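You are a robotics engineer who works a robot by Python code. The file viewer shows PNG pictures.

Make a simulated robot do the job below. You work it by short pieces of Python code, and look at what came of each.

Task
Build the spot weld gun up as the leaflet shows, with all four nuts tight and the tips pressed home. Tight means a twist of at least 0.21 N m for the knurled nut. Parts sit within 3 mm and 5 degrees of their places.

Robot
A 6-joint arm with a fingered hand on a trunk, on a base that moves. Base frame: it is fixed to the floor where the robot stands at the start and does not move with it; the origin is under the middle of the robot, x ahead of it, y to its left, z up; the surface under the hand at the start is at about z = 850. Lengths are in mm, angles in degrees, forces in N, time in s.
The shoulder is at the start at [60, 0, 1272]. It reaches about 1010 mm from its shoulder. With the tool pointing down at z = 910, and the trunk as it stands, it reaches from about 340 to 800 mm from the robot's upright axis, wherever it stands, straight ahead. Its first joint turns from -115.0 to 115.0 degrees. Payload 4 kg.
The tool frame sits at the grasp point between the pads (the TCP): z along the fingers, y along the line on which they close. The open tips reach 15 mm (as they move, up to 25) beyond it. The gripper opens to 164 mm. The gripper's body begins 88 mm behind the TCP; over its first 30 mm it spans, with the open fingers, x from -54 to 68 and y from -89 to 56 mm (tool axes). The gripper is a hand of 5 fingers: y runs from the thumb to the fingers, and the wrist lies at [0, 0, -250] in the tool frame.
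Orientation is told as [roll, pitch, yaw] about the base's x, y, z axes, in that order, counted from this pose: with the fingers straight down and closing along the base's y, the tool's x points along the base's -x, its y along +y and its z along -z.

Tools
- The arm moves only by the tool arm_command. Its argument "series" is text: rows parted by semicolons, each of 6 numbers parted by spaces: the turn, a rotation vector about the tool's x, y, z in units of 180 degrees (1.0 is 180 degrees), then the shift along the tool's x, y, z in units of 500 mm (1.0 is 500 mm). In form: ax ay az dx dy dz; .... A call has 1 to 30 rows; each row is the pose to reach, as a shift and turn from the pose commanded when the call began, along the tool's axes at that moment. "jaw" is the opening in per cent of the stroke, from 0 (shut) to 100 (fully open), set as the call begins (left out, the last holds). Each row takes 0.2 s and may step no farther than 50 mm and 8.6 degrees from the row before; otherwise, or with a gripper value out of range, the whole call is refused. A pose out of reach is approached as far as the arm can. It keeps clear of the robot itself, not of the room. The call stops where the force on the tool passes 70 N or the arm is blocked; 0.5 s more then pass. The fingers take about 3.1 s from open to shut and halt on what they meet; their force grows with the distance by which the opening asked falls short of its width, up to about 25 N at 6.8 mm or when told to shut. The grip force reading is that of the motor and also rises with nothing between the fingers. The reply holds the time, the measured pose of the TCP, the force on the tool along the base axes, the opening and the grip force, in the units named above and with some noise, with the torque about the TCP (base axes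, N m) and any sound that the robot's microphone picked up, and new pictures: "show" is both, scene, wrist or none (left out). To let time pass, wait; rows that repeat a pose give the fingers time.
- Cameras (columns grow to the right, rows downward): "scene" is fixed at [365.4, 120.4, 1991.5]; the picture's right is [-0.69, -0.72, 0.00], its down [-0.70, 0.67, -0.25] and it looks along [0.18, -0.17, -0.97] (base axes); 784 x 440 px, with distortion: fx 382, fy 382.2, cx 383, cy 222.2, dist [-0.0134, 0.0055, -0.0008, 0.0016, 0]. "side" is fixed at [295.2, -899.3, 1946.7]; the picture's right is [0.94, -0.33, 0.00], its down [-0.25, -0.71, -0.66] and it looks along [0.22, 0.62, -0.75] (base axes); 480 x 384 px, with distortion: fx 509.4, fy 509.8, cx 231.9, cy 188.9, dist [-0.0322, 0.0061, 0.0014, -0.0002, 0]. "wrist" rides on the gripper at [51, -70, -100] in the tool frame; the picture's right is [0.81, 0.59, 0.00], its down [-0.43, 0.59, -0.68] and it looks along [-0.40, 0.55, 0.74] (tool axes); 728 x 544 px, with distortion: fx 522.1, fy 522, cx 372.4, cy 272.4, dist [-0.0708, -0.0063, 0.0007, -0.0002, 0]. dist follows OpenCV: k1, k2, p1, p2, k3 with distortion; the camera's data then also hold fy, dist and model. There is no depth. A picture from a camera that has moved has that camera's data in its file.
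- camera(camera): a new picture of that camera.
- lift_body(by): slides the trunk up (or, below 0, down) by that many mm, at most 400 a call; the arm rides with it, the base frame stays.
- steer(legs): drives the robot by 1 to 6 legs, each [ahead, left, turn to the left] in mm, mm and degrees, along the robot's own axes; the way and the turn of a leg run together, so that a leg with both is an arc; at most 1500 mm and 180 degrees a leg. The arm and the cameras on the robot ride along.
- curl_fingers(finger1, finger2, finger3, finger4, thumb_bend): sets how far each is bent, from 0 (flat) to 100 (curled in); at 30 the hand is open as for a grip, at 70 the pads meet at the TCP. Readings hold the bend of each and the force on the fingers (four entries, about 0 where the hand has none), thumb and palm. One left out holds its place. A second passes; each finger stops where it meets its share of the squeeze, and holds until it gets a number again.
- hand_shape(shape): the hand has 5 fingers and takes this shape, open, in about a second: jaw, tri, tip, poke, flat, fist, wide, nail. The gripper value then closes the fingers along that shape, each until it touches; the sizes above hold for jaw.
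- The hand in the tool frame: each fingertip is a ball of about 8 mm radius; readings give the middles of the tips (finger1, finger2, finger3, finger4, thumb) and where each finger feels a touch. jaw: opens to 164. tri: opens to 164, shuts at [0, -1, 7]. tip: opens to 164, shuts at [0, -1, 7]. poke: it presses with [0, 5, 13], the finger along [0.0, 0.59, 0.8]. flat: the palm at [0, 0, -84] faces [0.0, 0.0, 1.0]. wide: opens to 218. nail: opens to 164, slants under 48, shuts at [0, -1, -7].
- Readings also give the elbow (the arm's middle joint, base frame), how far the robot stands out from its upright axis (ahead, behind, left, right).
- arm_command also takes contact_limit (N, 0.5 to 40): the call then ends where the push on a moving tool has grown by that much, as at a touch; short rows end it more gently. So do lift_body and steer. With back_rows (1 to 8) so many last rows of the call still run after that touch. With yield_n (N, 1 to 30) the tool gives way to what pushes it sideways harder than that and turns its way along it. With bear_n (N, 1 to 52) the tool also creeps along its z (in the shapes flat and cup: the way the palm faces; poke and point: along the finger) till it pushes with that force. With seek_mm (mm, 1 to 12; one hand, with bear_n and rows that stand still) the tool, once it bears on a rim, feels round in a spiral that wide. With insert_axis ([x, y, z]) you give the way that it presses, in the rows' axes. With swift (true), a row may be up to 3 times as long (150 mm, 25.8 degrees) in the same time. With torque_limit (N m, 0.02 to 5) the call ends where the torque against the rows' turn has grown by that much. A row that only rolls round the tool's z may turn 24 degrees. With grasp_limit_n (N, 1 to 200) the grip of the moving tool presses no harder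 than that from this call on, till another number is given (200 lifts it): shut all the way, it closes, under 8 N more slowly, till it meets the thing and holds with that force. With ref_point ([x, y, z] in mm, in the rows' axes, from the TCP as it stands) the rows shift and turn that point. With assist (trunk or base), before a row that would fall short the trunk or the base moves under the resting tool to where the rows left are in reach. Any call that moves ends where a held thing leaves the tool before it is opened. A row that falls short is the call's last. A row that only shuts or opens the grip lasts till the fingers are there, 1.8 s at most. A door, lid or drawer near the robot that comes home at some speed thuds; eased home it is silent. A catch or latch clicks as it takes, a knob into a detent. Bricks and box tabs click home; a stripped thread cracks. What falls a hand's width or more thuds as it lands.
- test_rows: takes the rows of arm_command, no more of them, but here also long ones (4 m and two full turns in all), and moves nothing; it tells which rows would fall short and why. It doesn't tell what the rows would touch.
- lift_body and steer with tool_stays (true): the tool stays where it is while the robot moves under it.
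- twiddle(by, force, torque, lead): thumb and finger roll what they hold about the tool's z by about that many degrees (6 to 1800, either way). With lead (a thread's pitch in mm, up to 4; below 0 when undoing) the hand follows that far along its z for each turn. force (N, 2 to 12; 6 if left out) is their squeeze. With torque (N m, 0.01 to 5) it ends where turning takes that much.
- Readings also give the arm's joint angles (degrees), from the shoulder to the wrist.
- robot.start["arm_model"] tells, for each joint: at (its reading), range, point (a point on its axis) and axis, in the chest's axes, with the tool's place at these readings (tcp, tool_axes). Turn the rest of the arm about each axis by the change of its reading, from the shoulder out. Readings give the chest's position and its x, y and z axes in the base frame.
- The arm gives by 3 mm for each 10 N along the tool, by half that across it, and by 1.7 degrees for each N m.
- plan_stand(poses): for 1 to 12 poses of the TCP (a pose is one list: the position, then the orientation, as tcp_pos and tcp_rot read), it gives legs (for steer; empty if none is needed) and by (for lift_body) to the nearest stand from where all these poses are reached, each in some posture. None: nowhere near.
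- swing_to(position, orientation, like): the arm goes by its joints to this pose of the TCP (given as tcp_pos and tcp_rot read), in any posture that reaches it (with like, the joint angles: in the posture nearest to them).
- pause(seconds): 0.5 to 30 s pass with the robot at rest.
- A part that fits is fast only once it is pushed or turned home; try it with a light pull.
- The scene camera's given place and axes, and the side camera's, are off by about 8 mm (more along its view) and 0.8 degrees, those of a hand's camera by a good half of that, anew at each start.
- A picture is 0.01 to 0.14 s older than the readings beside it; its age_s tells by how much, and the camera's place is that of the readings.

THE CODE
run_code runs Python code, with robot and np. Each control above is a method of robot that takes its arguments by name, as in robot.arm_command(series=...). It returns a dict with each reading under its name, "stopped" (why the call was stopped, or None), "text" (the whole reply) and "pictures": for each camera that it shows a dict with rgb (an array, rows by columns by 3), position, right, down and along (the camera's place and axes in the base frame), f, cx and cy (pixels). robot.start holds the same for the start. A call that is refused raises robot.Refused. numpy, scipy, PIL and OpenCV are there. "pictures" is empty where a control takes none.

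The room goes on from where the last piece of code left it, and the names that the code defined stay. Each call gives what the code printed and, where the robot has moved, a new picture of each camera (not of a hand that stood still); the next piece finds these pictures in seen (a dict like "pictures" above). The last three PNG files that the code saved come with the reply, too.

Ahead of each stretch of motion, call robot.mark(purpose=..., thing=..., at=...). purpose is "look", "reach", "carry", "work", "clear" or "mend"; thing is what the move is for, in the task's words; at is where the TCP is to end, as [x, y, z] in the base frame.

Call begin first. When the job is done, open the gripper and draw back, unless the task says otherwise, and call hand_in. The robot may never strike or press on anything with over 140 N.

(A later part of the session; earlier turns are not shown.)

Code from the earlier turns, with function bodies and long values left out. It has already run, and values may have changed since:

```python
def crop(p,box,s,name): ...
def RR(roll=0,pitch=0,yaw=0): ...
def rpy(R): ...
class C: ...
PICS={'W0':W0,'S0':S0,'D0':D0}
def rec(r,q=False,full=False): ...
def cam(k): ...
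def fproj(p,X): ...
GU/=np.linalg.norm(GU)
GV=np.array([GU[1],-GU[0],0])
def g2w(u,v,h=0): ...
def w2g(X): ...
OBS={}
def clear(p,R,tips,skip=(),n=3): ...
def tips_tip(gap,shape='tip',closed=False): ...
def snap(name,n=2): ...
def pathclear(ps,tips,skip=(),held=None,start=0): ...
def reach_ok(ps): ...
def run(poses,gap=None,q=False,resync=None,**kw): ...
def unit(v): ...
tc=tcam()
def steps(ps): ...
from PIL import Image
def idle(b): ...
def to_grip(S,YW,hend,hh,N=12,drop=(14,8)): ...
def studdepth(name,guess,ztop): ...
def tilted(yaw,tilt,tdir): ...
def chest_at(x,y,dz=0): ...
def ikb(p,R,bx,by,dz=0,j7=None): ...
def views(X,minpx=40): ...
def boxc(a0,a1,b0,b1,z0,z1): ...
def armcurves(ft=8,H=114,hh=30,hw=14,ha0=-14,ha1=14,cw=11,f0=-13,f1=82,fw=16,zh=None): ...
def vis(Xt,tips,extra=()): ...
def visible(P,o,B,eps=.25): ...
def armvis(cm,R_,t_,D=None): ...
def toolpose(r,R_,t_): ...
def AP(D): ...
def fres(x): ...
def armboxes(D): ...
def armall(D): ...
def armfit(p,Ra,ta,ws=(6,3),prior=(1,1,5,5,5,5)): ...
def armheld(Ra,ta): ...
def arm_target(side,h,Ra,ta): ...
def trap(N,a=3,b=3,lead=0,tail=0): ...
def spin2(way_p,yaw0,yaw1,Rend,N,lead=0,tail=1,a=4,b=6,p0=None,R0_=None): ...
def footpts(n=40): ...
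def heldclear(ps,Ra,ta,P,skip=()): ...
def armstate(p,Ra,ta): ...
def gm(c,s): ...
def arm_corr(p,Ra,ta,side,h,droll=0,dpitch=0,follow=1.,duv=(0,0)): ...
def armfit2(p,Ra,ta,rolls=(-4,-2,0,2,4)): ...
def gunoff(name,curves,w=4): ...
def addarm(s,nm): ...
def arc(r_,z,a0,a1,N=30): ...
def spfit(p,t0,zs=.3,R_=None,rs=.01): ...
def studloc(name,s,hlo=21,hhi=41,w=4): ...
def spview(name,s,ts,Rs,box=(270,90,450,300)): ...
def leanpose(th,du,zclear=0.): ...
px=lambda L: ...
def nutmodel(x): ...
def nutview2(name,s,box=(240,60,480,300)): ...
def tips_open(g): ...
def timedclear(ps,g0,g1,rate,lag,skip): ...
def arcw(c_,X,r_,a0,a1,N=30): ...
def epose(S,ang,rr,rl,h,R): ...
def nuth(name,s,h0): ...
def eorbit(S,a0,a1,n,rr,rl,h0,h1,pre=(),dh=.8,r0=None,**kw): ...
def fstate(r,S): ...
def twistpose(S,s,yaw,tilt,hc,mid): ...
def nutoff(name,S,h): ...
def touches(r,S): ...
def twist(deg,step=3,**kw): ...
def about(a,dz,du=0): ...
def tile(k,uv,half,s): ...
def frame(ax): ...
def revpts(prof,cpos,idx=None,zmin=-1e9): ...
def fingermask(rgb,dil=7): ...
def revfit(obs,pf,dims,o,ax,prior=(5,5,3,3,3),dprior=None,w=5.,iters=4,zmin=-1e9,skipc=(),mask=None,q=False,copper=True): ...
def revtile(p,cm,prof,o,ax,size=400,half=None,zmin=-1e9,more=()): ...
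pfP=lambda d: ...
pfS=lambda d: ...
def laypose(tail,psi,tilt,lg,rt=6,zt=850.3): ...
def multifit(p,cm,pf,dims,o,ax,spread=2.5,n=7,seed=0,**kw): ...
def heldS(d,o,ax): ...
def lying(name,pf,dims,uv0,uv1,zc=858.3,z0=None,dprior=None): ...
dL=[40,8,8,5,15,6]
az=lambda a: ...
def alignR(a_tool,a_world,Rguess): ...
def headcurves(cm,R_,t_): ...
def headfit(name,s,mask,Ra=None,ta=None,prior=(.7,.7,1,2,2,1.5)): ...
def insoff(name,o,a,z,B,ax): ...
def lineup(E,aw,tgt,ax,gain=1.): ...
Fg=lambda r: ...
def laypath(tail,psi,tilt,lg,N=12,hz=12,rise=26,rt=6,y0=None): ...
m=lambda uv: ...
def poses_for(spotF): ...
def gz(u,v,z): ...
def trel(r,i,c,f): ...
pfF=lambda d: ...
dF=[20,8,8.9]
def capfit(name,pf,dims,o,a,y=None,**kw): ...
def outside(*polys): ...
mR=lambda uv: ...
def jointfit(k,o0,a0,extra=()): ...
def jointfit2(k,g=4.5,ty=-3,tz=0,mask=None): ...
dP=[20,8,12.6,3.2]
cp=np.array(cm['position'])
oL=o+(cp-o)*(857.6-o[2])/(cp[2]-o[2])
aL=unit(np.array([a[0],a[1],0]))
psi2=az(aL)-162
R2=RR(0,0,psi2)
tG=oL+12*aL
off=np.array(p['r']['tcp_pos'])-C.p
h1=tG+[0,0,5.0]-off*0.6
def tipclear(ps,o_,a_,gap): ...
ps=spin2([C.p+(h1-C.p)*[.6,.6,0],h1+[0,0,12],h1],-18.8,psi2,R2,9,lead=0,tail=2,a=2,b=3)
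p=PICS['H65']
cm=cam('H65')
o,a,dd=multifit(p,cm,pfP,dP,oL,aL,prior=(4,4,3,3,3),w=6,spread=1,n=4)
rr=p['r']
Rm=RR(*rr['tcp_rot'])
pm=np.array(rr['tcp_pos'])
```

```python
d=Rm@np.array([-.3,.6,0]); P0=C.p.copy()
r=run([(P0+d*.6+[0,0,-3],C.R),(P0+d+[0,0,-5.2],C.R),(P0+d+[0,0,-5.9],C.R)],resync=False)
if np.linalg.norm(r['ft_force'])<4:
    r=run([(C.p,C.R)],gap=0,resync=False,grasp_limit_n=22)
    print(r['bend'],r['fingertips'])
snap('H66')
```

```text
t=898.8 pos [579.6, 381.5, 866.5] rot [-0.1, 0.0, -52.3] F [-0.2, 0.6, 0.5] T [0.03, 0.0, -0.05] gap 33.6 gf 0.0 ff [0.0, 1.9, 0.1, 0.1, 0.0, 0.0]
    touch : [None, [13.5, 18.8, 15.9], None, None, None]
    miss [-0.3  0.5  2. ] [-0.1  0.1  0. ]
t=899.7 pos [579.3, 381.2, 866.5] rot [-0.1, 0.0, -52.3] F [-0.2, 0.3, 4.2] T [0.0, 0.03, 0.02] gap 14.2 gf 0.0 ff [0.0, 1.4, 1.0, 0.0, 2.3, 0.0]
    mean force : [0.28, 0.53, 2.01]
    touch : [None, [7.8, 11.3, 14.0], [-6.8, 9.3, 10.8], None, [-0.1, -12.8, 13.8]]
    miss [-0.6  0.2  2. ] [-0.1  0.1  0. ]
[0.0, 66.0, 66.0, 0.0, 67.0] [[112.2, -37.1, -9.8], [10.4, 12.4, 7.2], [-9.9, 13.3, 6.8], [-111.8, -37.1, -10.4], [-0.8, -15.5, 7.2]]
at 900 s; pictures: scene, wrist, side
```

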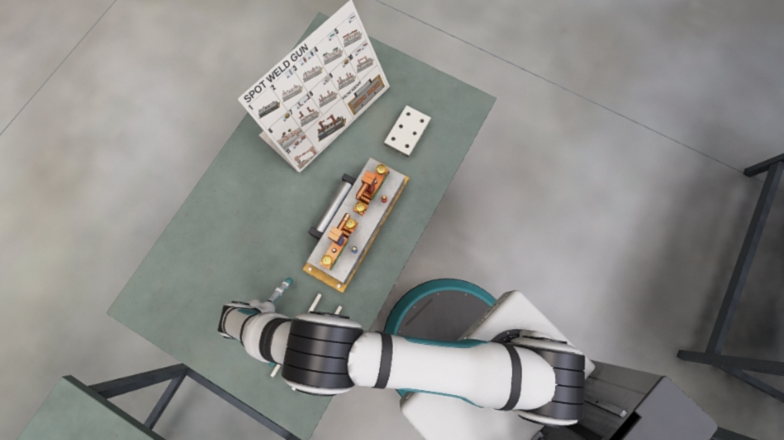

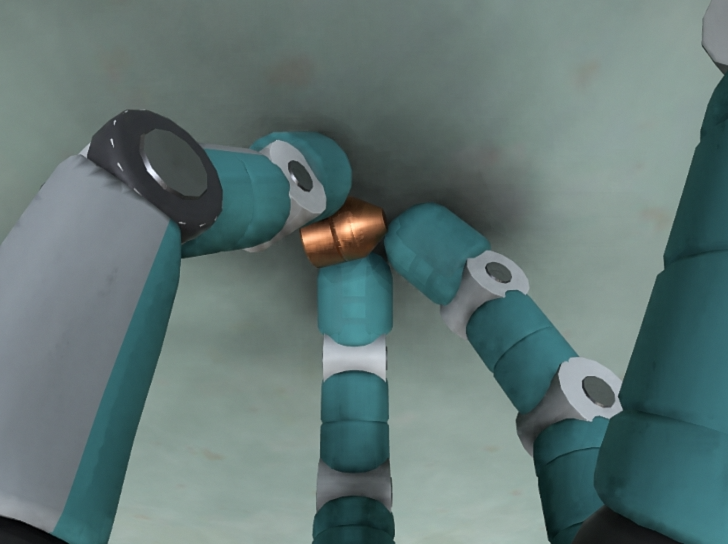

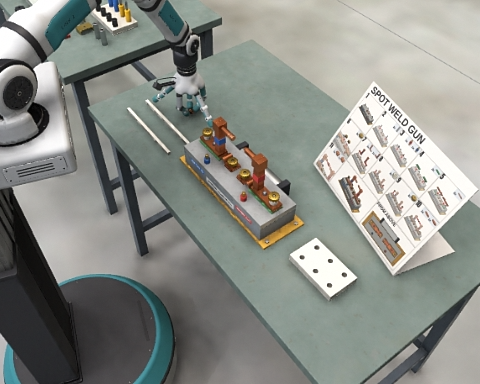

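```python
r=robot.pause(seconds=0.5); rec(r); print(r['bend'],r['fingertips'])
```

```text
t=900.2 pos [579.3, 381.0, 866.4] rot [-0.2, 0.0, -52.3] F [-0.3, 0.7, 0.7] T [0.01, -0.02, 0.0] gap 13.3 gf 21.7 ff [0.0, 10.1, 11.5, 0.1, 17.2, 0.1]
    mean force : [-0.2, 0.09, 2.38]
    touch : [None, [6.1, 5.7, 6.0], [-6.5, 8.2, 7.0], None, [-1.7, -7.1, 6.1]]
[8.0, 68.0, 67.0, 10.0, 67.0] [[108.8, -36.1, -7.2], [7.9, 10.6, 6.5], [-7.5, 12.5, 5.7], [-109.0, -36.1, -8.2], [0.1, -12.2, 5.8]]
at 900 s; pictures: scene, wrist, side
```

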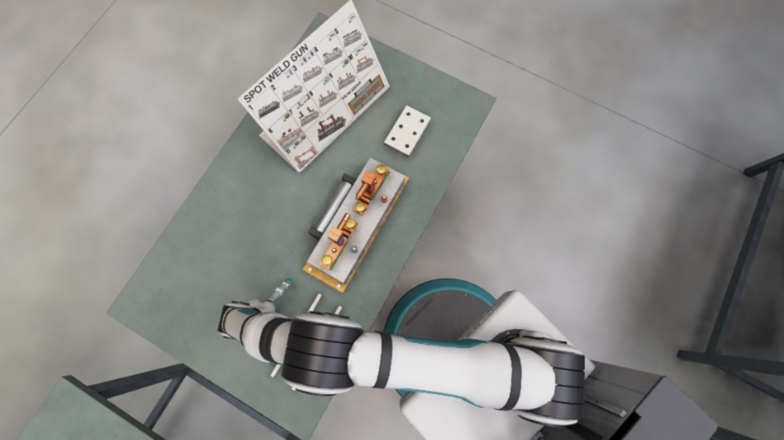

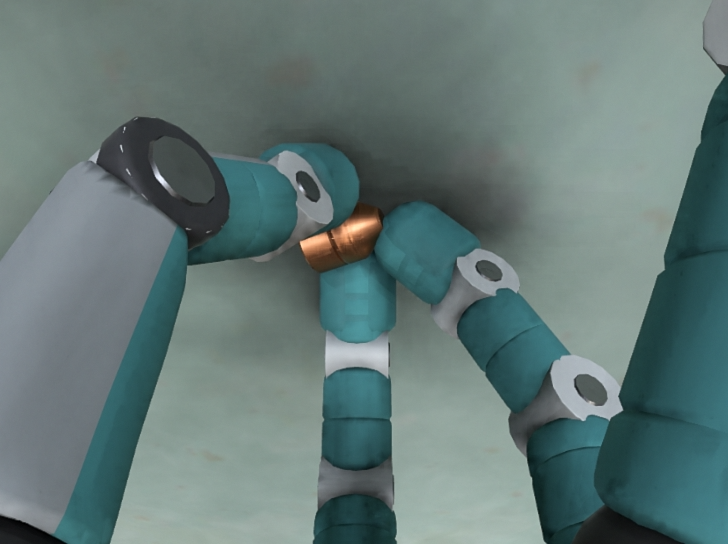

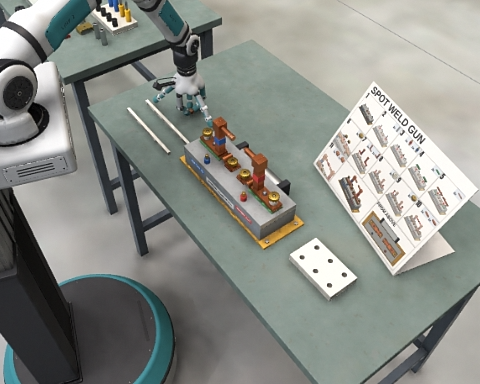

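```python
r=robot.curl_fingers(finger1=0,finger4=0); rec(r); print(r['bend'],r['fingertips'])
snap('H67')
crop(PICS['H67'],(270,160,430,310),5,'a.png')
```

```text
t=901.2 pos [579.2, 381.2, 866.4] rot [-0.2, 0.0, -52.3] F [-0.2, 0.8, 0.8] T [0.03, 0.0, -0.03] gap 98.2 gf 21.4 ff [0.1, 10.8, 12.8, 0.1, 19.4, 0.1]
    mean force : [0.04, 0.06, 0.53]
    touch : [None, [5.5, 5.8, 6.9], [-5.8, 7.6, 7.4], None, [-1.3, -7.0, 5.5]]
[9.0, 68.0, 67.0, 4.0, 67.0] [[109.7, -34.7, -9.1], [7.9, 10.6, 6.5], [-8.3, 11.7, 6.4], [-111.4, -36.4, -10.2], [0.1, -12.2, 5.8]]
at 901 s; pictures: scene, wrist, side, a.png
```

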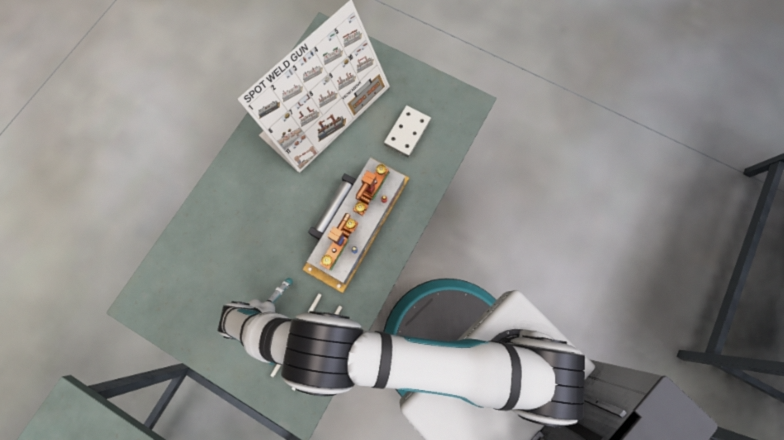

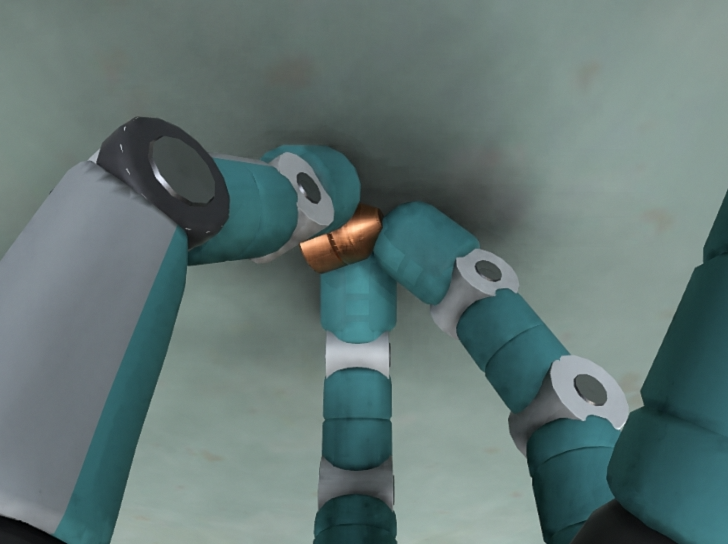

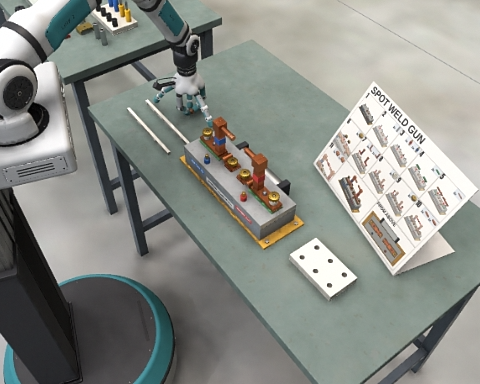

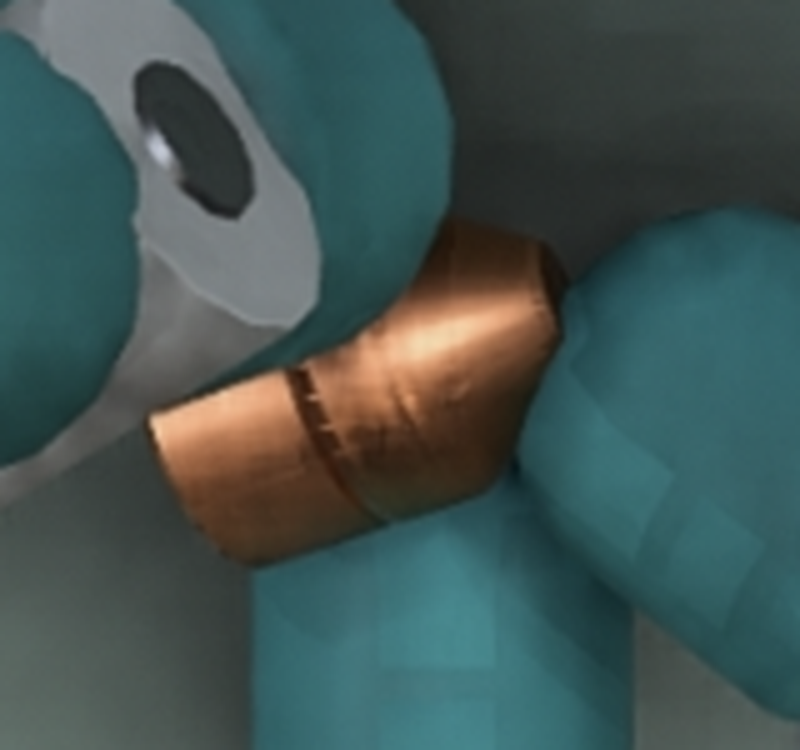

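```python
TH3=[(250,270),(297,246),(320,237.5),(331,235),(345.5,227),(356,216.5),(362,205),(365,150),(250,150)]
mk=outside([TH3])
p=PICS['H67']
res=[]
for s_ in range(3):
    o_,a_,dd=multifit(p,tc,pfP,dP,np.array([-11.5,-2.5,8.5]),unit(np.array([.97,.22,0])),prior=(3,3,3,2,2),w=5,spread=1,n=4,seed=s_,mask=mk,fm=False,rb=True); res.append((o_,a_))
    print(az(a_),np.degrees(np.arcsin(a_[2])))
Image.fromarray(revtile(p,tc,pfP(dP),o_,a_,size=700)).save('a.png')
```

```text
(*polys)
revfit n 74 o [-13.7   -0.6    9.35] ax [0.97 0.23 0.01] dims [20.   8.  12.6  3.2] med 0.24 sd [0.72 0.87 0.57 0.45 0.17]
13.541466729574788 0.45356008476331494
revfit n 74 o [-13.7   -0.6    9.35] ax [0.97 0.23 0.01] dims [20.   8.  12.6  3.2] med 0.24 sd [0.72 0.87 0.57 0.45 0.17]
13.541466729574788 0.45356008476331494
revfit n 74 o [-13.7   -0.6    9.35] ax [0.97 0.23 0.01] dims [20.   8.  12.6  3.2] med 0.24 sd [0.72 0.87 0.57 0.45 0.17]
13.541466729574788 0.45356008476331494
at 901 s; pictures: a.png
```

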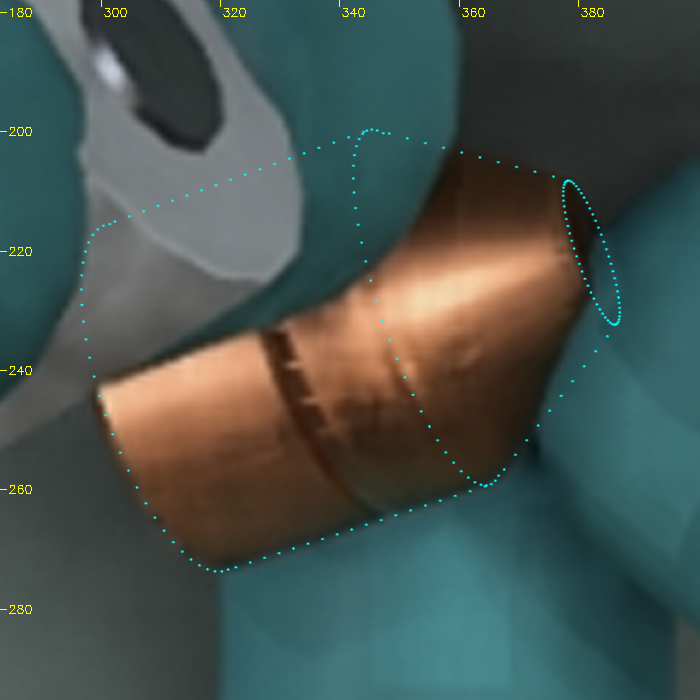

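```python
oT,aT=o_.copy(),a_.copy()
p=PICS['H61']; cm=cam('H61')
print(pfS(dL))
oR,aR,_=multifit(p,cm,pfS,dL,g2w(-71.3,.3,109.6),GU,zmin=3,prior=(2,2,2,.1,.1),w=5,spread=1,n=5)
Lr=np.array(pfS(dL))[-1,0]
print('R shank base',w2g(oR),'nose',w2g(oR+aR*Lr),'tilt v,h',np.degrees([aR@GV,aR[2]]))
t1=revtile(p,cm,pfS(dL),oR,aR,size=600,zmin=3)
print(pfF(dF)); print(OBS['capL'],OBS['shR'],OBS['Rhead'])
Image.fromarray(t1).save('a.png')
```

```text
[(-15, 0), (-15, 5), (-13.5, 6), (0, 6), (0, 8), (39.2, 8), (40, 7.2), (40, 5), (46.4, 5), (48, 3.8), (48, 0)]
revfit n 340 o [ 640.28  -59.47 1032.56] ax [-0.31  0.95  0.08] dims [40.  8.  8.  5. 15.  6.] med 0.45 sd [0.15 0.45 0.34 0.1  0.1 ]
R shank base [-68.48   2.09 109.07] nose [-20.65   1.12 112.95] tilt v,h [-1.16  4.63]
[(0, 0), (0, 7.4), (0.6, 8), (8.9, 8), (19, 8), (20, 7), (20, 0)]
('b', array([608.28,  36.86]), np.float64(17.203882023695428), 8, 10, np.float64(1025.0842075898827), np.float64(1041.0842075898827)) ('b', array([632.41, -39.41]), np.float64(17.203882023695428), 8, 24, np.float64(1025.0842075898827), np.float64(1041.0842075898827)) ('b', array([643.47, -76.82]), np.float64(17.203882023695428), 14, 15, np.float64(1018.9842075898828), np.float64(1048.6842075898828))
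at 901 s; pictures: a.png
```

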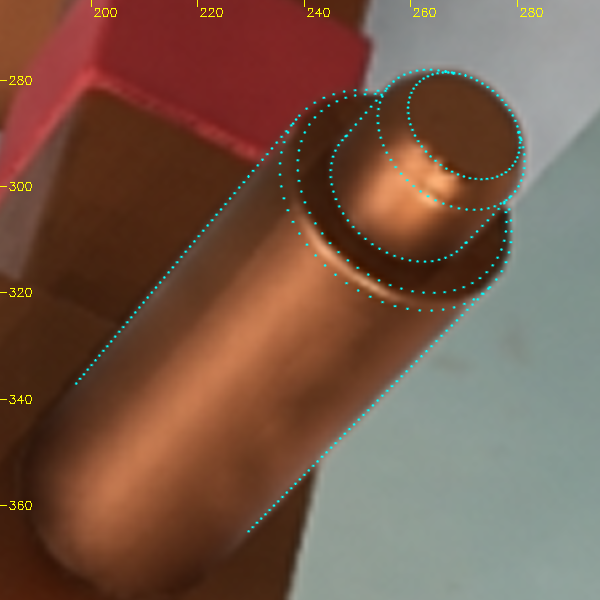

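```python
names=[k for k in PICS if k.startswith('H') and k[1:].isdigit() and int(k[1:])>=25]
rows=[]
for k in names:
    try:
        cmk=cam(k); rr=PICS[k]['r']; uv=fproj(cmk,np.array([oR,oR+aR*48])); vis=((uv>0)&(uv<[728,544])).all() and ((oR-cmk['position'])@cmk['along']>0)
        if vis: print(k,rr['t'],np.round(w2g(np.array(rr['tcp_pos'])),0),rr['tcp_rot'],np.round(uv).tolist(),'cam',np.round(w2g(np.array(cmk['position']))))
    except Exception as ex: print(k,ex)
```

```text
H25 823.6 [ 49.   0. 188.] [-0.1, 2.1, -75.1] [[153.0, 271.0], [220.0, 218.0]] cam [ 98. -59. 286.]
H26 825.3 [ 129. -110.  189.] [-0.1, 1.9, -75.2] [[225.0, 434.0], [278.0, 410.0]] cam [ 178. -169.  287.]
H42 858.0 [ 14.   1. 120.] [-0.1, 0.9, -73.4] [[154.0, 347.0], [256.0, 288.0]] cam [ 63. -60. 217.]
H43 858.8 [ 21.   1. 117.] [0.0, 3.7, -74.0] [[134.0, 375.0], [233.0, 312.0]] cam [ 66. -59. 217.]
H44 860.9 [ 28.   1. 118.] [0.0, 3.7, -74.0] [[122.0, 382.0], [217.0, 322.0]] cam [ 73. -59. 218.]
H45 862.2 [ 33.   1. 119.] [0.1, 3.6, -73.9] [[114.0, 385.0], [206.0, 328.0]] cam [ 78. -60. 218.]
H46 863.3 [ 30.   1. 119.] [0.0, 3.7, -74.0] [[120.0, 382.0], [213.0, 322.0]] cam [ 75. -59. 218.]
H47 865.1 [ 32.  -1. 118.] [-0.2, 3.9, -76.8] [[134.0, 397.0], [221.0, 336.0]] cam [ 79. -59. 218.]
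H48 867.1 [ 32.  -1. 118.] [-0.2, 3.9, -76.8] [[134.0, 397.0], [221.0, 337.0]] cam [ 79. -59. 218.]
H49 871.8 [ 32.  -1. 118.] [-0.2, 3.9, -76.8] [[134.0, 397.0], [221.0, 337.0]] cam [ 79. -59. 218.]
H50 873.6 [ 32.  -1. 118.] [-0.2, 3.9, -76.8] [[134.0, 397.0], [221.0, 337.0]] cam [ 79. -59. 218.]
H51 874.8 [ 34.  -0. 119.] [-0.2, 3.8, -76.8] [[130.0, 397.0], [216.0, 338.0]] cam [ 82. -59. 219.]
H52 875.9 [ 34.   1. 118.] [-0.2, 5.8, -69.4] [[88.0, 386.0], [192.0, 328.0]] cam [ 70. -63. 219.]
H53 877.5 [ 36.   1. 118.] [-0.2, 5.8, -69.3] [[85.0, 389.0], [188.0, 332.0]] cam [ 72. -63. 219.]
H54 878.4 [ 38.   1. 118.] [-0.2, 5.8, -69.3] [[78.0, 390.0], [180.0, 333.0]] cam [ 74. -62. 219.]
H55 879.8 [ 32.  -0. 118.] [-0.3, 5.8, -69.1] [[93.0, 386.0], [198.0, 328.0]] cam [ 68. -64. 219.]
H56 881.0 [ 26.  -1. 118.] [-0.1, -0.2, -91.8] [[214.0, 401.0], [272.0, 336.0]] cam [ 93. -42. 214.]
H57 882.5 [ 26.  -1. 116.] [-0.1, -0.2, -91.7] [[213.0, 405.0], [271.0, 341.0]] cam [ 93. -42. 212.]
H58 884.0 [ 24.  -1. 115.] [-0.1, -0.2, -91.7] [[215.0, 406.0], [274.0, 342.0]] cam [ 92. -43. 211.]
H59 886.4 [ 30.   1. 115.] [0.2, -0.1, -89.0] [[191.0, 407.0], [252.0, 346.0]] cam [ 95. -44. 211.]
H60 887.4 [ 28.   0. 115.] [0.1, 0.0, -89.1] [[196.0, 405.0], [258.0, 343.0]] cam [ 93. -45. 211.]
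H61 888.7 [ 27.   0. 138.] [0.1, 0.0, -89.0] [[211.0, 354.0], [270.0, 288.0]] cam [ 92. -45. 234.]
at 901 s; pictures: none, as the robot has not moved
```

```python
tiles=[]
for k in ['H25','H26','H42','H52','H60','H61']:
    p=PICS[k]; cm=cam(k)
    try:
        o1,a1,_=multifit(p,cm,pfS,dL,g2w(-70,1,109.6),unit(GU+[0,0,.03]),zmin=3,prior=(2,2,2,.1,.1),w=4,spread=1,n=5)
        print(k,'base',np.round(w2g(o1),1),'nose',np.round(w2g(o1+a1*48),1),'tilt v,h',np.degrees([a1@GV,a1[2]]).round(1))
        tiles.append(revtile(p,cm,pfS(dL),o1,a1,size=420,zmin=3))
    except Exception as ex: print(k,ex)
Image.fromarray(np.vstack([np.hstack(tiles[:3]),np.hstack(tiles[3:6])])).save('a.png')
```

```text
revfit n 120 o [ 640.63  -61.39 1032.74] ax [-0.3   0.95  0.03] dims [40.  8.  8.  5. 15.  6.] med 0.25 sd [0.23 0.59 0.43 0.1  0.1 ]
H25 base [-70.4   1.9 109.3] nose [-22.5   1.5 110.9] tilt v,h [-0.4  1.9]
revfit n 352 o [ 642.51  -61.21 1031.17] ax [-0.35  0.93  0.07] dims [40.  8.  8.  5. 15.  6.] med 0.28 sd [0.2  0.35 0.24 0.1  0.1 ]
H26 base [-70.8   3.7 107.7] nose [-23.    0.7 111. ] tilt v,h [-3.5  4. ]
revfit n 305 o [ 640.29  -61.55 1033.21] ax [-0.33  0.94  0.08] dims [40.  8.  8.  5. 15.  6.] med 0.52 sd [0.17 0.35 0.26 0.11 0.1 ]
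H42 base [-70.5   1.5 109.7] nose [-22.7  -0.2 113.6] tilt v,h [-2.   4.7]
H52 'NoneType' object is not subscriptable
revfit n 349 o [ 640.19  -59.85 1032.1 ] ax [-0.31  0.95  0.07] dims [40.  8.  8.  5. 15.  6.] med 0.51 sd [0.15 0.39 0.3  0.09 0.1 ]
H60 base [-68.8   1.9 108.6] nose [-20.9   0.9 112. ] tilt v,h [-1.1  4. ]
revfit n 339 o [ 640.27  -59.51 1032.61] ax [-0.31  0.95  0.08] dims [40.  8.  8.  5. 15.  6.] med 0.49 sd [0.15 0.44 0.33 0.09 0.1 ]
H61 base [-68.5   2.1 109.1] nose [-20.7   1.1 112.9] tilt v,h [-1.1  4.5]
Traceback (most recent call last):
  File "code456", line 9, in <module>
    Image.fromarray(np.vstack([np.hstack(tiles[:3]),np.hstack(tiles[3:6])])).save('a.png')
                    ~~~~~~~~~^^^^^^^^^^^^^^^^^^^^^^^^^^^^^^^^^^^^^^^^^^^^^^
ValueError: all the input array dimensions except for the concatenation axis must match exactly, but along dimension 1, the array at index 0 has size 1260 and the array at index 1 has size 840
at 901 s; pictures: none, as the robot has not moved
```

```python
Image.fromarray(np.vstack([np.hstack(tiles[:3]),np.hstack(tiles[3:5]+[tiles[4]*0])])).save('a.png')
crop(PICS['H61'],(110,200,320,460),4,'b.png')
crop(PICS['H26'],(150,340,330,520),5,'c.png')
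```

```text
at 901 s; pictures: a.png, b.png, c.png
```

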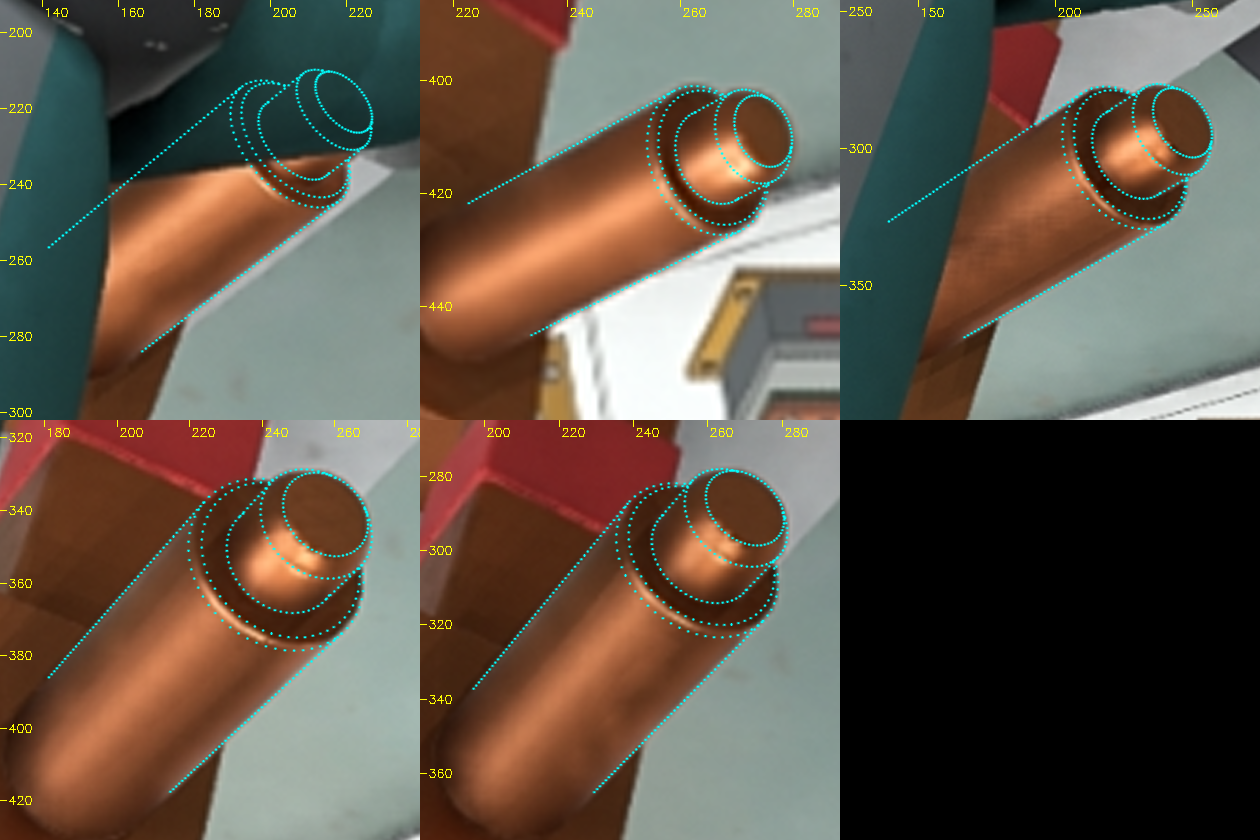

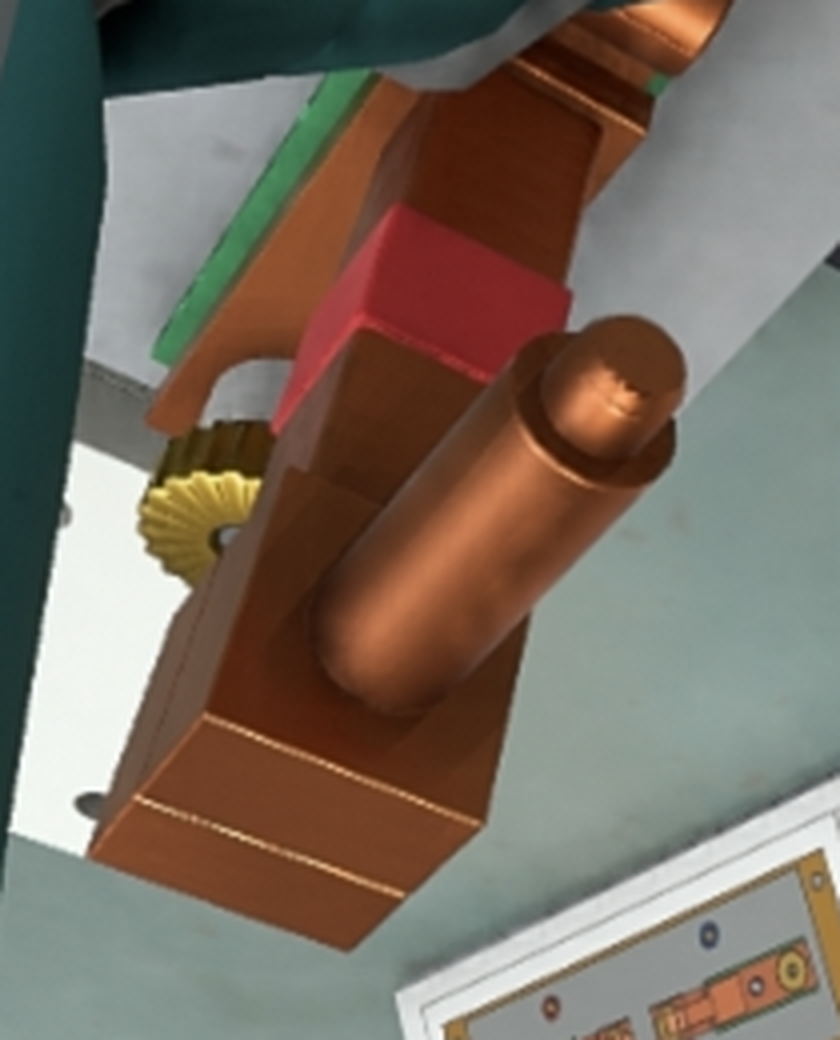

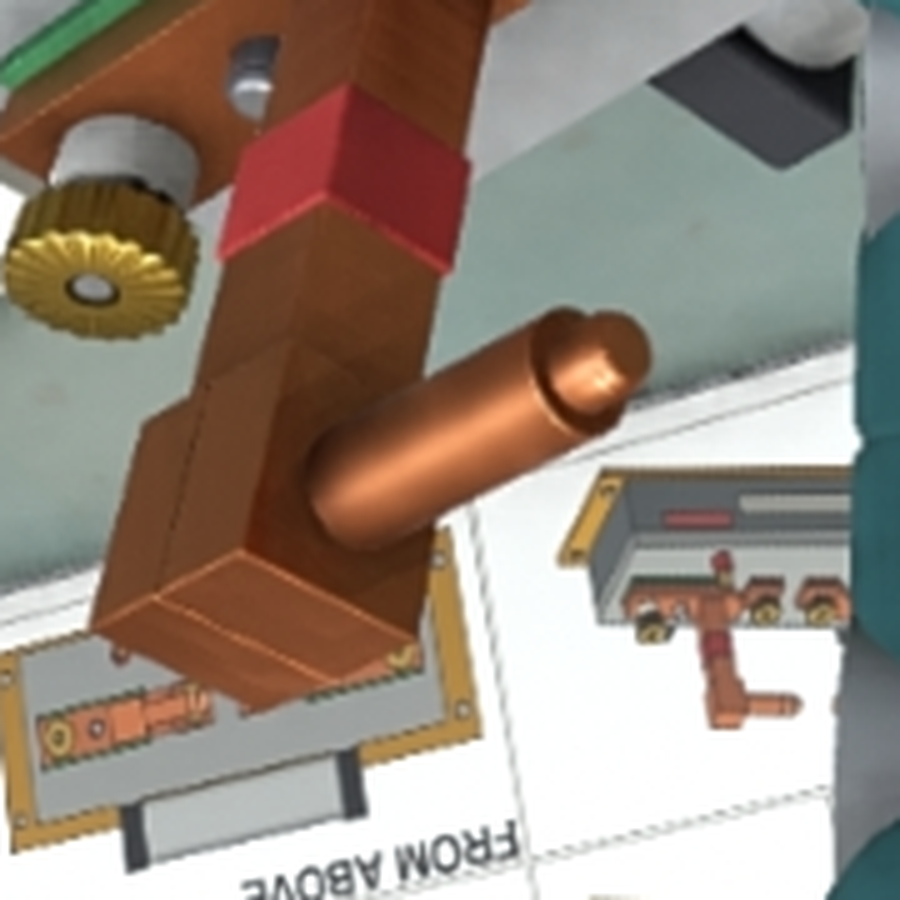

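```python
for k in ['H26','H42','H60','H61']:
    p=PICS[k]; cm=cam(k)
    o1,a1,_=multifit(p,cm,pfS,dL,g2w(-70,1,109.6),unit(GU+GV*.01),zmin=3,prior=(2,2,2,.001,.001),w=4,spread=1,n=5)
    print(k,'base',np.round(w2g(o1),1),'nose',np.round(w2g(o1+a1*48),1))
p=PICS['H61']; cm=cam('H61')
oF,aF,_=multifit(p,cm,pfF,dF,g2w(43.3,0.5,109.6),-GU,prior=(3,3,3,.02,.02),w=4,spread=1,n=5)
print('flat tip mouth',np.round(w2g(oF),1),'end',np.round(w2g(oF+aF*20),1),'OBS capL',w2g(np.r_[OBS['capL'][1],1033]))
Image.fromarray(revtile(p,cm,pfF(dF),oF,aF,size=500)).save('a.png')
```

```text
revfit n 351 o [ 641.46  -60.84 1032.06] ax [-0.35  0.94  0.06] dims [40.  8.  8.  5. 15.  6.] med 0.32 sd [0.14 0.32 0.22 0.   0.  ]
H26 base [-70.1   2.8 108.6] nose [-22.3   0.2 111.6]
revfit n 224 o [ 640.11  -61.1  1033.5 ] ax [-0.32  0.95  0.05] dims [40.  8.  8.  5. 15.  6.] med 0.69 sd [0.11 0.32 0.2  0.   0.  ]
H42 base [-70.    1.4 110. ] nose [-22.1   0.3 112.6]
revfit n 350 o [ 641.46  -60.82 1029.91] ax [-0.32  0.94  0.09] dims [40.  8.  8.  5. 15.  6.] med 0.52 sd [0.08 0.37 0.28 0.   0.  ]
H60 base [-70.1   2.8 106.4] nose [-22.3   1.5 110.8]
revfit n 340 o [ 641.46  -60.82 1030.61] ax [-0.32  0.94  0.09] dims [40.  8.  8.  5. 15.  6.] med 0.51 sd [0.08 0.39 0.3  0.   0.  ]
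H61 base [-70.1   2.8 107.1] nose [-22.3   1.8 111.3]
revfit n 212 o [ 605.46   46.32 1032.48] ax [ 0.33 -0.94  0.02] dims [20.   8.   8.9] med 0.27 sd [0.27 0.43 0.1  0.02 0.02]
flat tip mouth [ 42.9   0.1 109. ] end [ 22.9   0.9 109.4] OBS capL [ 33.    -0.   109.52]
at 901 s; pictures: a.png
```

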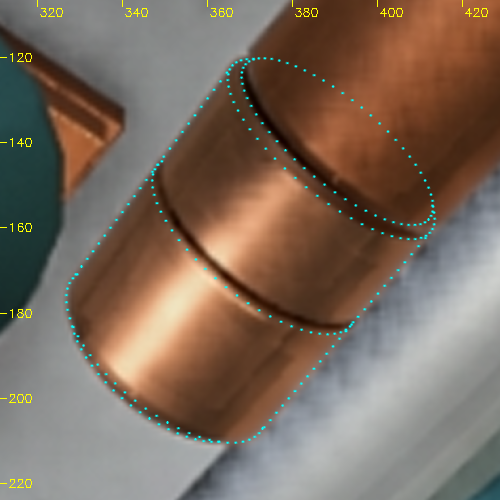

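```python
axR=unit(GU+GV*.01)
NR=g2w(-23.4,1.5,110.3)
RI=alignR(aT,axR,RR(0,0,-59.3)); print(rpy(RI))
pre=NR+axR*6.5-RI@oT; print('pre',w2g(pre),pre)
tpn=[[109.7,-35.5,-9.1],[7.9,10.6,6.5],[-8.3,11.7,6.4],[-111.4,-36.4,-10.2],[0.1,-12.2,5.8]]
held=np.array([np.r_[oT+aT*s,r_] for s,r_ in [(3,8.5),(9,8.5),(15,6)]])
print(clear(pre,RI,tpn,(),6)); print(clear(pre-axR*14.5,RI,tpn,('shR',),6))
psiI=rpy(RI)[2]
way=[C.p+[0,0,60],C.p+[0,-15,170],np.array([590,250,1105.]),np.array([612,60,1112.]),pre+[0,0,55],pre+[0,0,25],pre]
psC=spin2(way,-52.3,psiI,RI,22,lead=3,tail=4,a=4,b=8)
print(steps(psC)); print(pathclear(psC,tpn,('tipP',),held,start=1)); print([np.round(w2g(q[0])).tolist() for q in psC]); reach_ok(psC)
```

```text
[  0.11   0.44 -59.83]
pre [ -3.49  -0.93 119.76] [ 618.18    1.72 1043.24]
[(2.8, 'capL', 'f2.2'), (5.6, 'shR', 'f3.2'), (10.0, 'Rhead', 'f4.2'), (12.7, 'shLm', 'f2.2'), (31.5, 'Rcol', 'f4.2'), (36.7, 'Lhead', 'f1.2')]
[(14.6, 'capL', 'f2.1'), (22.3, 'Rhead', 'f4.2'), (24.9, 'shLm', 'f2.1'), (36.8, 'Lhead', 'f1.2'), (41.2, 'Rcol', 'f4.2'), (50.6, 'Lcol', 'f1.2')]
(np.float64(36.0), np.float64(0.6))
[(0.6, 'shR', 'held', 20), (2.8, 'capL', 'f2.2', 21), (6.6, 'table', 'held', 1), (17.4, 'rail1', 'f1.2', 1)]
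[[370.0, 75.0, -54.0], [370.0, 75.0, -39.0], [369.0, 74.0, -16.0], [365.0, 73.0, 16.0], [358.0, 71.0, 52.0], [346.0, 68.0, 85.0], [327.0, 64.0, 115.0], [301.0, 58.0, 139.0], [270.0, 52.0, 157.0], [237.0, 45.0, 169.0], [202.0, 38.0, 177.0], [167.0, 32.0, 182.0], [132.0, 25.0, 184.0], [97.0, 18.0, 185.0], [63.0, 12.0, 185.0], [34.0, 6.0, 182.0], [11.0, 2.0, 174.0], [-1.0, -0.0, 157.0], [-3.0, -1.0, 141.0], [-3.0, -1.0, 130.0], [-3.0, -1.0, 122.0], [-3.0, -1.0, 120.0]]
at 901 s; pictures: scene, wrist, side
```

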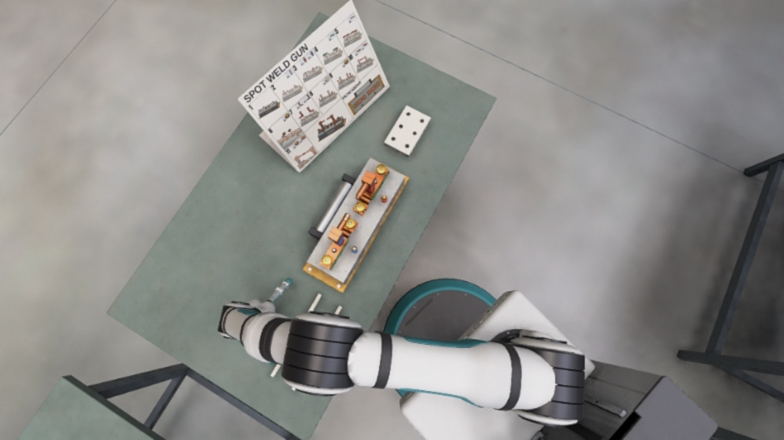

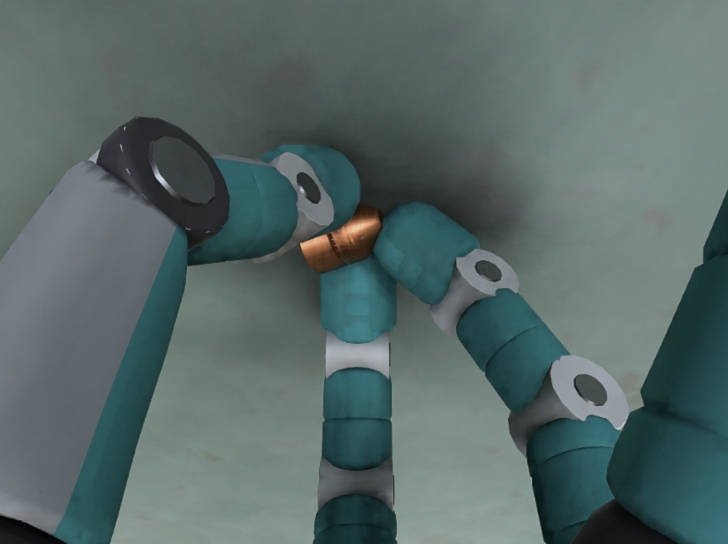

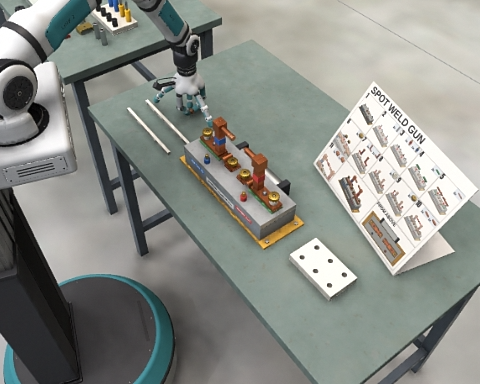

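```python
pre=NR+axR*5.2-RI@oT
hv=pre+[0,0,19]
way=[C.p+[0,0,60],C.p+[0,-15,170],np.array([590,250,1105.]),np.array([612,60,1112.]),pre+[0,0,60],pre+[0,0,35],hv]
psC=spin2(way,-52.3,psiI,RI,20,lead=3,tail=3,a=4,b=7)
print(steps(psC)); print(pathclear(psC,tpn,('tipP',),held,start=1))
robot.mark(purpose="carry",thing="pointed tip",at=[float(x) for x in pre-axR*13])
r=run(psC); print(r['bend'],r['fingertips']); snap('H68')
```

```text
(np.float64(38.7), np.float64(0.6))
[(5.6, 'shR', 'held', 19), (7.3, 'table', 'held', 1), (14.5, 'capL', 'f2.2', 19), (18.1, 'rail1', 'f1.2', 1)]
t=905.6 pos [619.1, 1.2, 1061.1] rot [0.2, 0.8, -59.9] F [-0.1, 1.2, -0.4] T [0.01, -0.02, -0.02] gap 98.2 gf 20.2 ff [0.0, 10.4, 12.5, 0.1, 19.1, 0.0]
    touch : [None, [4.6, 5.8, 6.0], [-5.9, 7.9, 6.1], None, [-0.4, -6.7, 5.9]]
    miss [ 0.5  0.7 -1.1] [ 0.4  0.1 -0.1]
[9.0, 68.0, 67.0, 4.0, 67.0] [[109.7, -34.7, -9.1], [6.9, 9.7, 5.2], [-8.3, 11.7, 6.4], [-111.4, -36.4, -10.2], [0.6, -11.1, 5.4]]
at 906 s; pictures: scene, wrist, side
```

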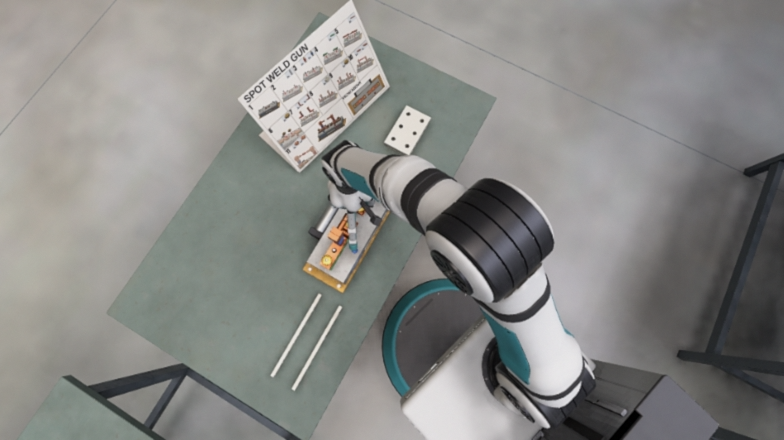

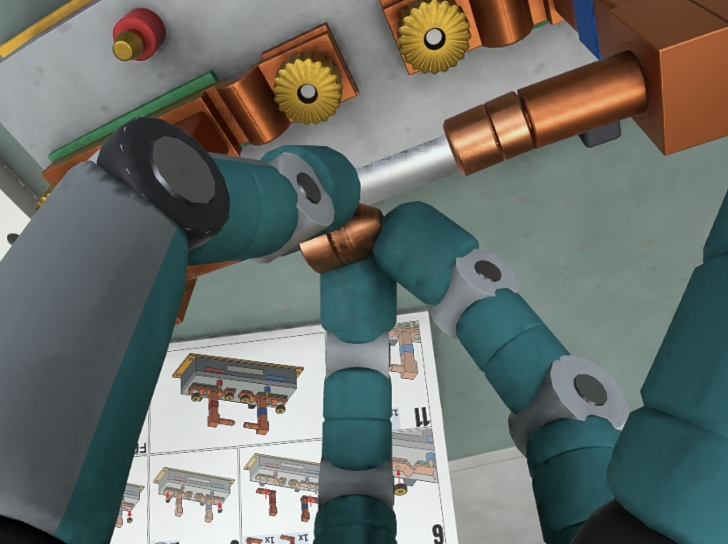

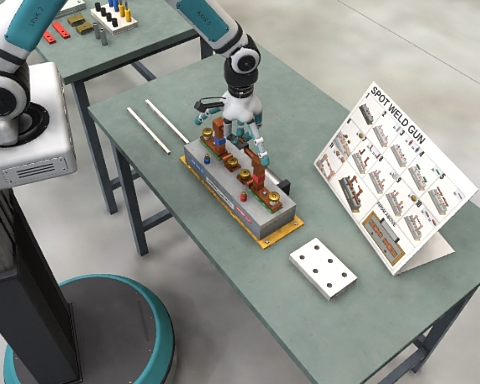

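```python
p=PICS['H68']; cm=cam('H68')
oF2,aF2,_=multifit(p,cm,pfF,dF,oF,aF,prior=(3,3,3,.02,.02),w=4,spread=1,n=5)
print('flat tip mouth',np.round(w2g(oF2),1),'end',np.round(w2g(oF2+aF2*20),1))
o_,a_,dd=multifit(p,tc,pfP,dP,oT,aT,prior=(3,3,3,2,2),w=4,spread=.7,n=4,mask=mk,fm=False,rb=True); print(az(a_))
E,aw=insoff('H68',oT,aT,0,NR,axR)
t1=revtile(p,cm,pfF(dF),oF2,aF2,size=500); t2=revtile(p,tc,pfP(dP),oT,aT,size=500)
oRn=NR-axR*48
t3=revtile(p,cm,pfS(dL),oRn,axR,size=500,zmin=3)
Image.fromarray(np.hstack([t1,t2,t3])).save('a.png')
```

```text
revfit n 201 o [ 605.92   47.53 1032.06] ax [ 0.33 -0.94  0.01] dims [20.   8.   8.9] med 0.49 sd [0.41 0.51 0.13 0.02 0.02]
flat tip mouth [ 43.9   0.9 108.6] end [ 23.9   1.7 108.7]
revfit n 80 o [-14.13   0.07  10.22] ax [ 0.98  0.22 -0.01] dims [20.   8.  12.6  3.2] med 0.26 sd [0.66 0.77 0.58 0.47 0.18]
12.549327952875554
end rel. target (u,v,h) [ 5.78  0.77 17.77] axis (v,h) deg [0.65 0.37] bore axis [0.57 0.  ]
at 906 s; pictures: a.png
```

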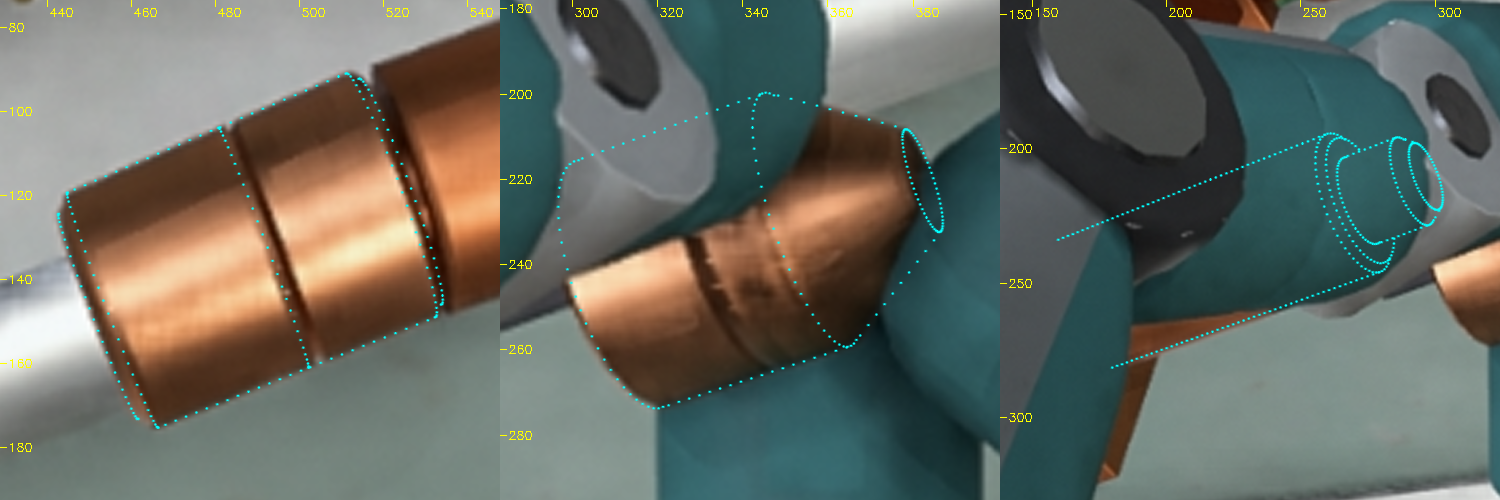

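```python
P0=C.p.copy(); d=-GV*.3+np.array([0,0,-18.0])
ps=[(P0+d*k,C.R) for k in (.22,.48,.72,.9,1)]
r=run(ps,contact_limit=6,resync=False); print(r['stopped'],Fg(r))
snap('H69'); p=PICS['H69']; cm=cam('H69')
E,aw=insoff('H69',oT,aT,0,NR,axR)
t3=revtile(p,cm,pfS(dL),oRn,axR,size=800,zmin=3,half=85)
Image.fromarray(t3).save('a.png'); crop(p,(180,200,360,330),6,'b.png')
```

```text
t=906.9 pos [618.1, -0.3, 1041.8] rot [0.2, 0.8, -59.9] F [0.0, 0.5, -0.5] T [0.0, 0.0, 0.01] gap 98.2 gf 21.2 ff [0.1, 10.4, 12.4, 0.0, 18.9, 0.0]
    touch : [None, [5.2, 6.5, 6.0], [-6.0, 8.1, 6.0], None, [-0.5, -7.2, 6.4]]
    miss [-0.2 -0.8 -2.3] [ 0.4  0.1 -0.1]
None [ 0.5  0.1 -0.5]
end rel. target (u,v,h) [ 4.65 -0.63 -1.53] axis (v,h) deg [0.65 0.37] bore axis [0.57 0.  ]
at 907 s; pictures: scene, wrist, side, a.png, b.png
```

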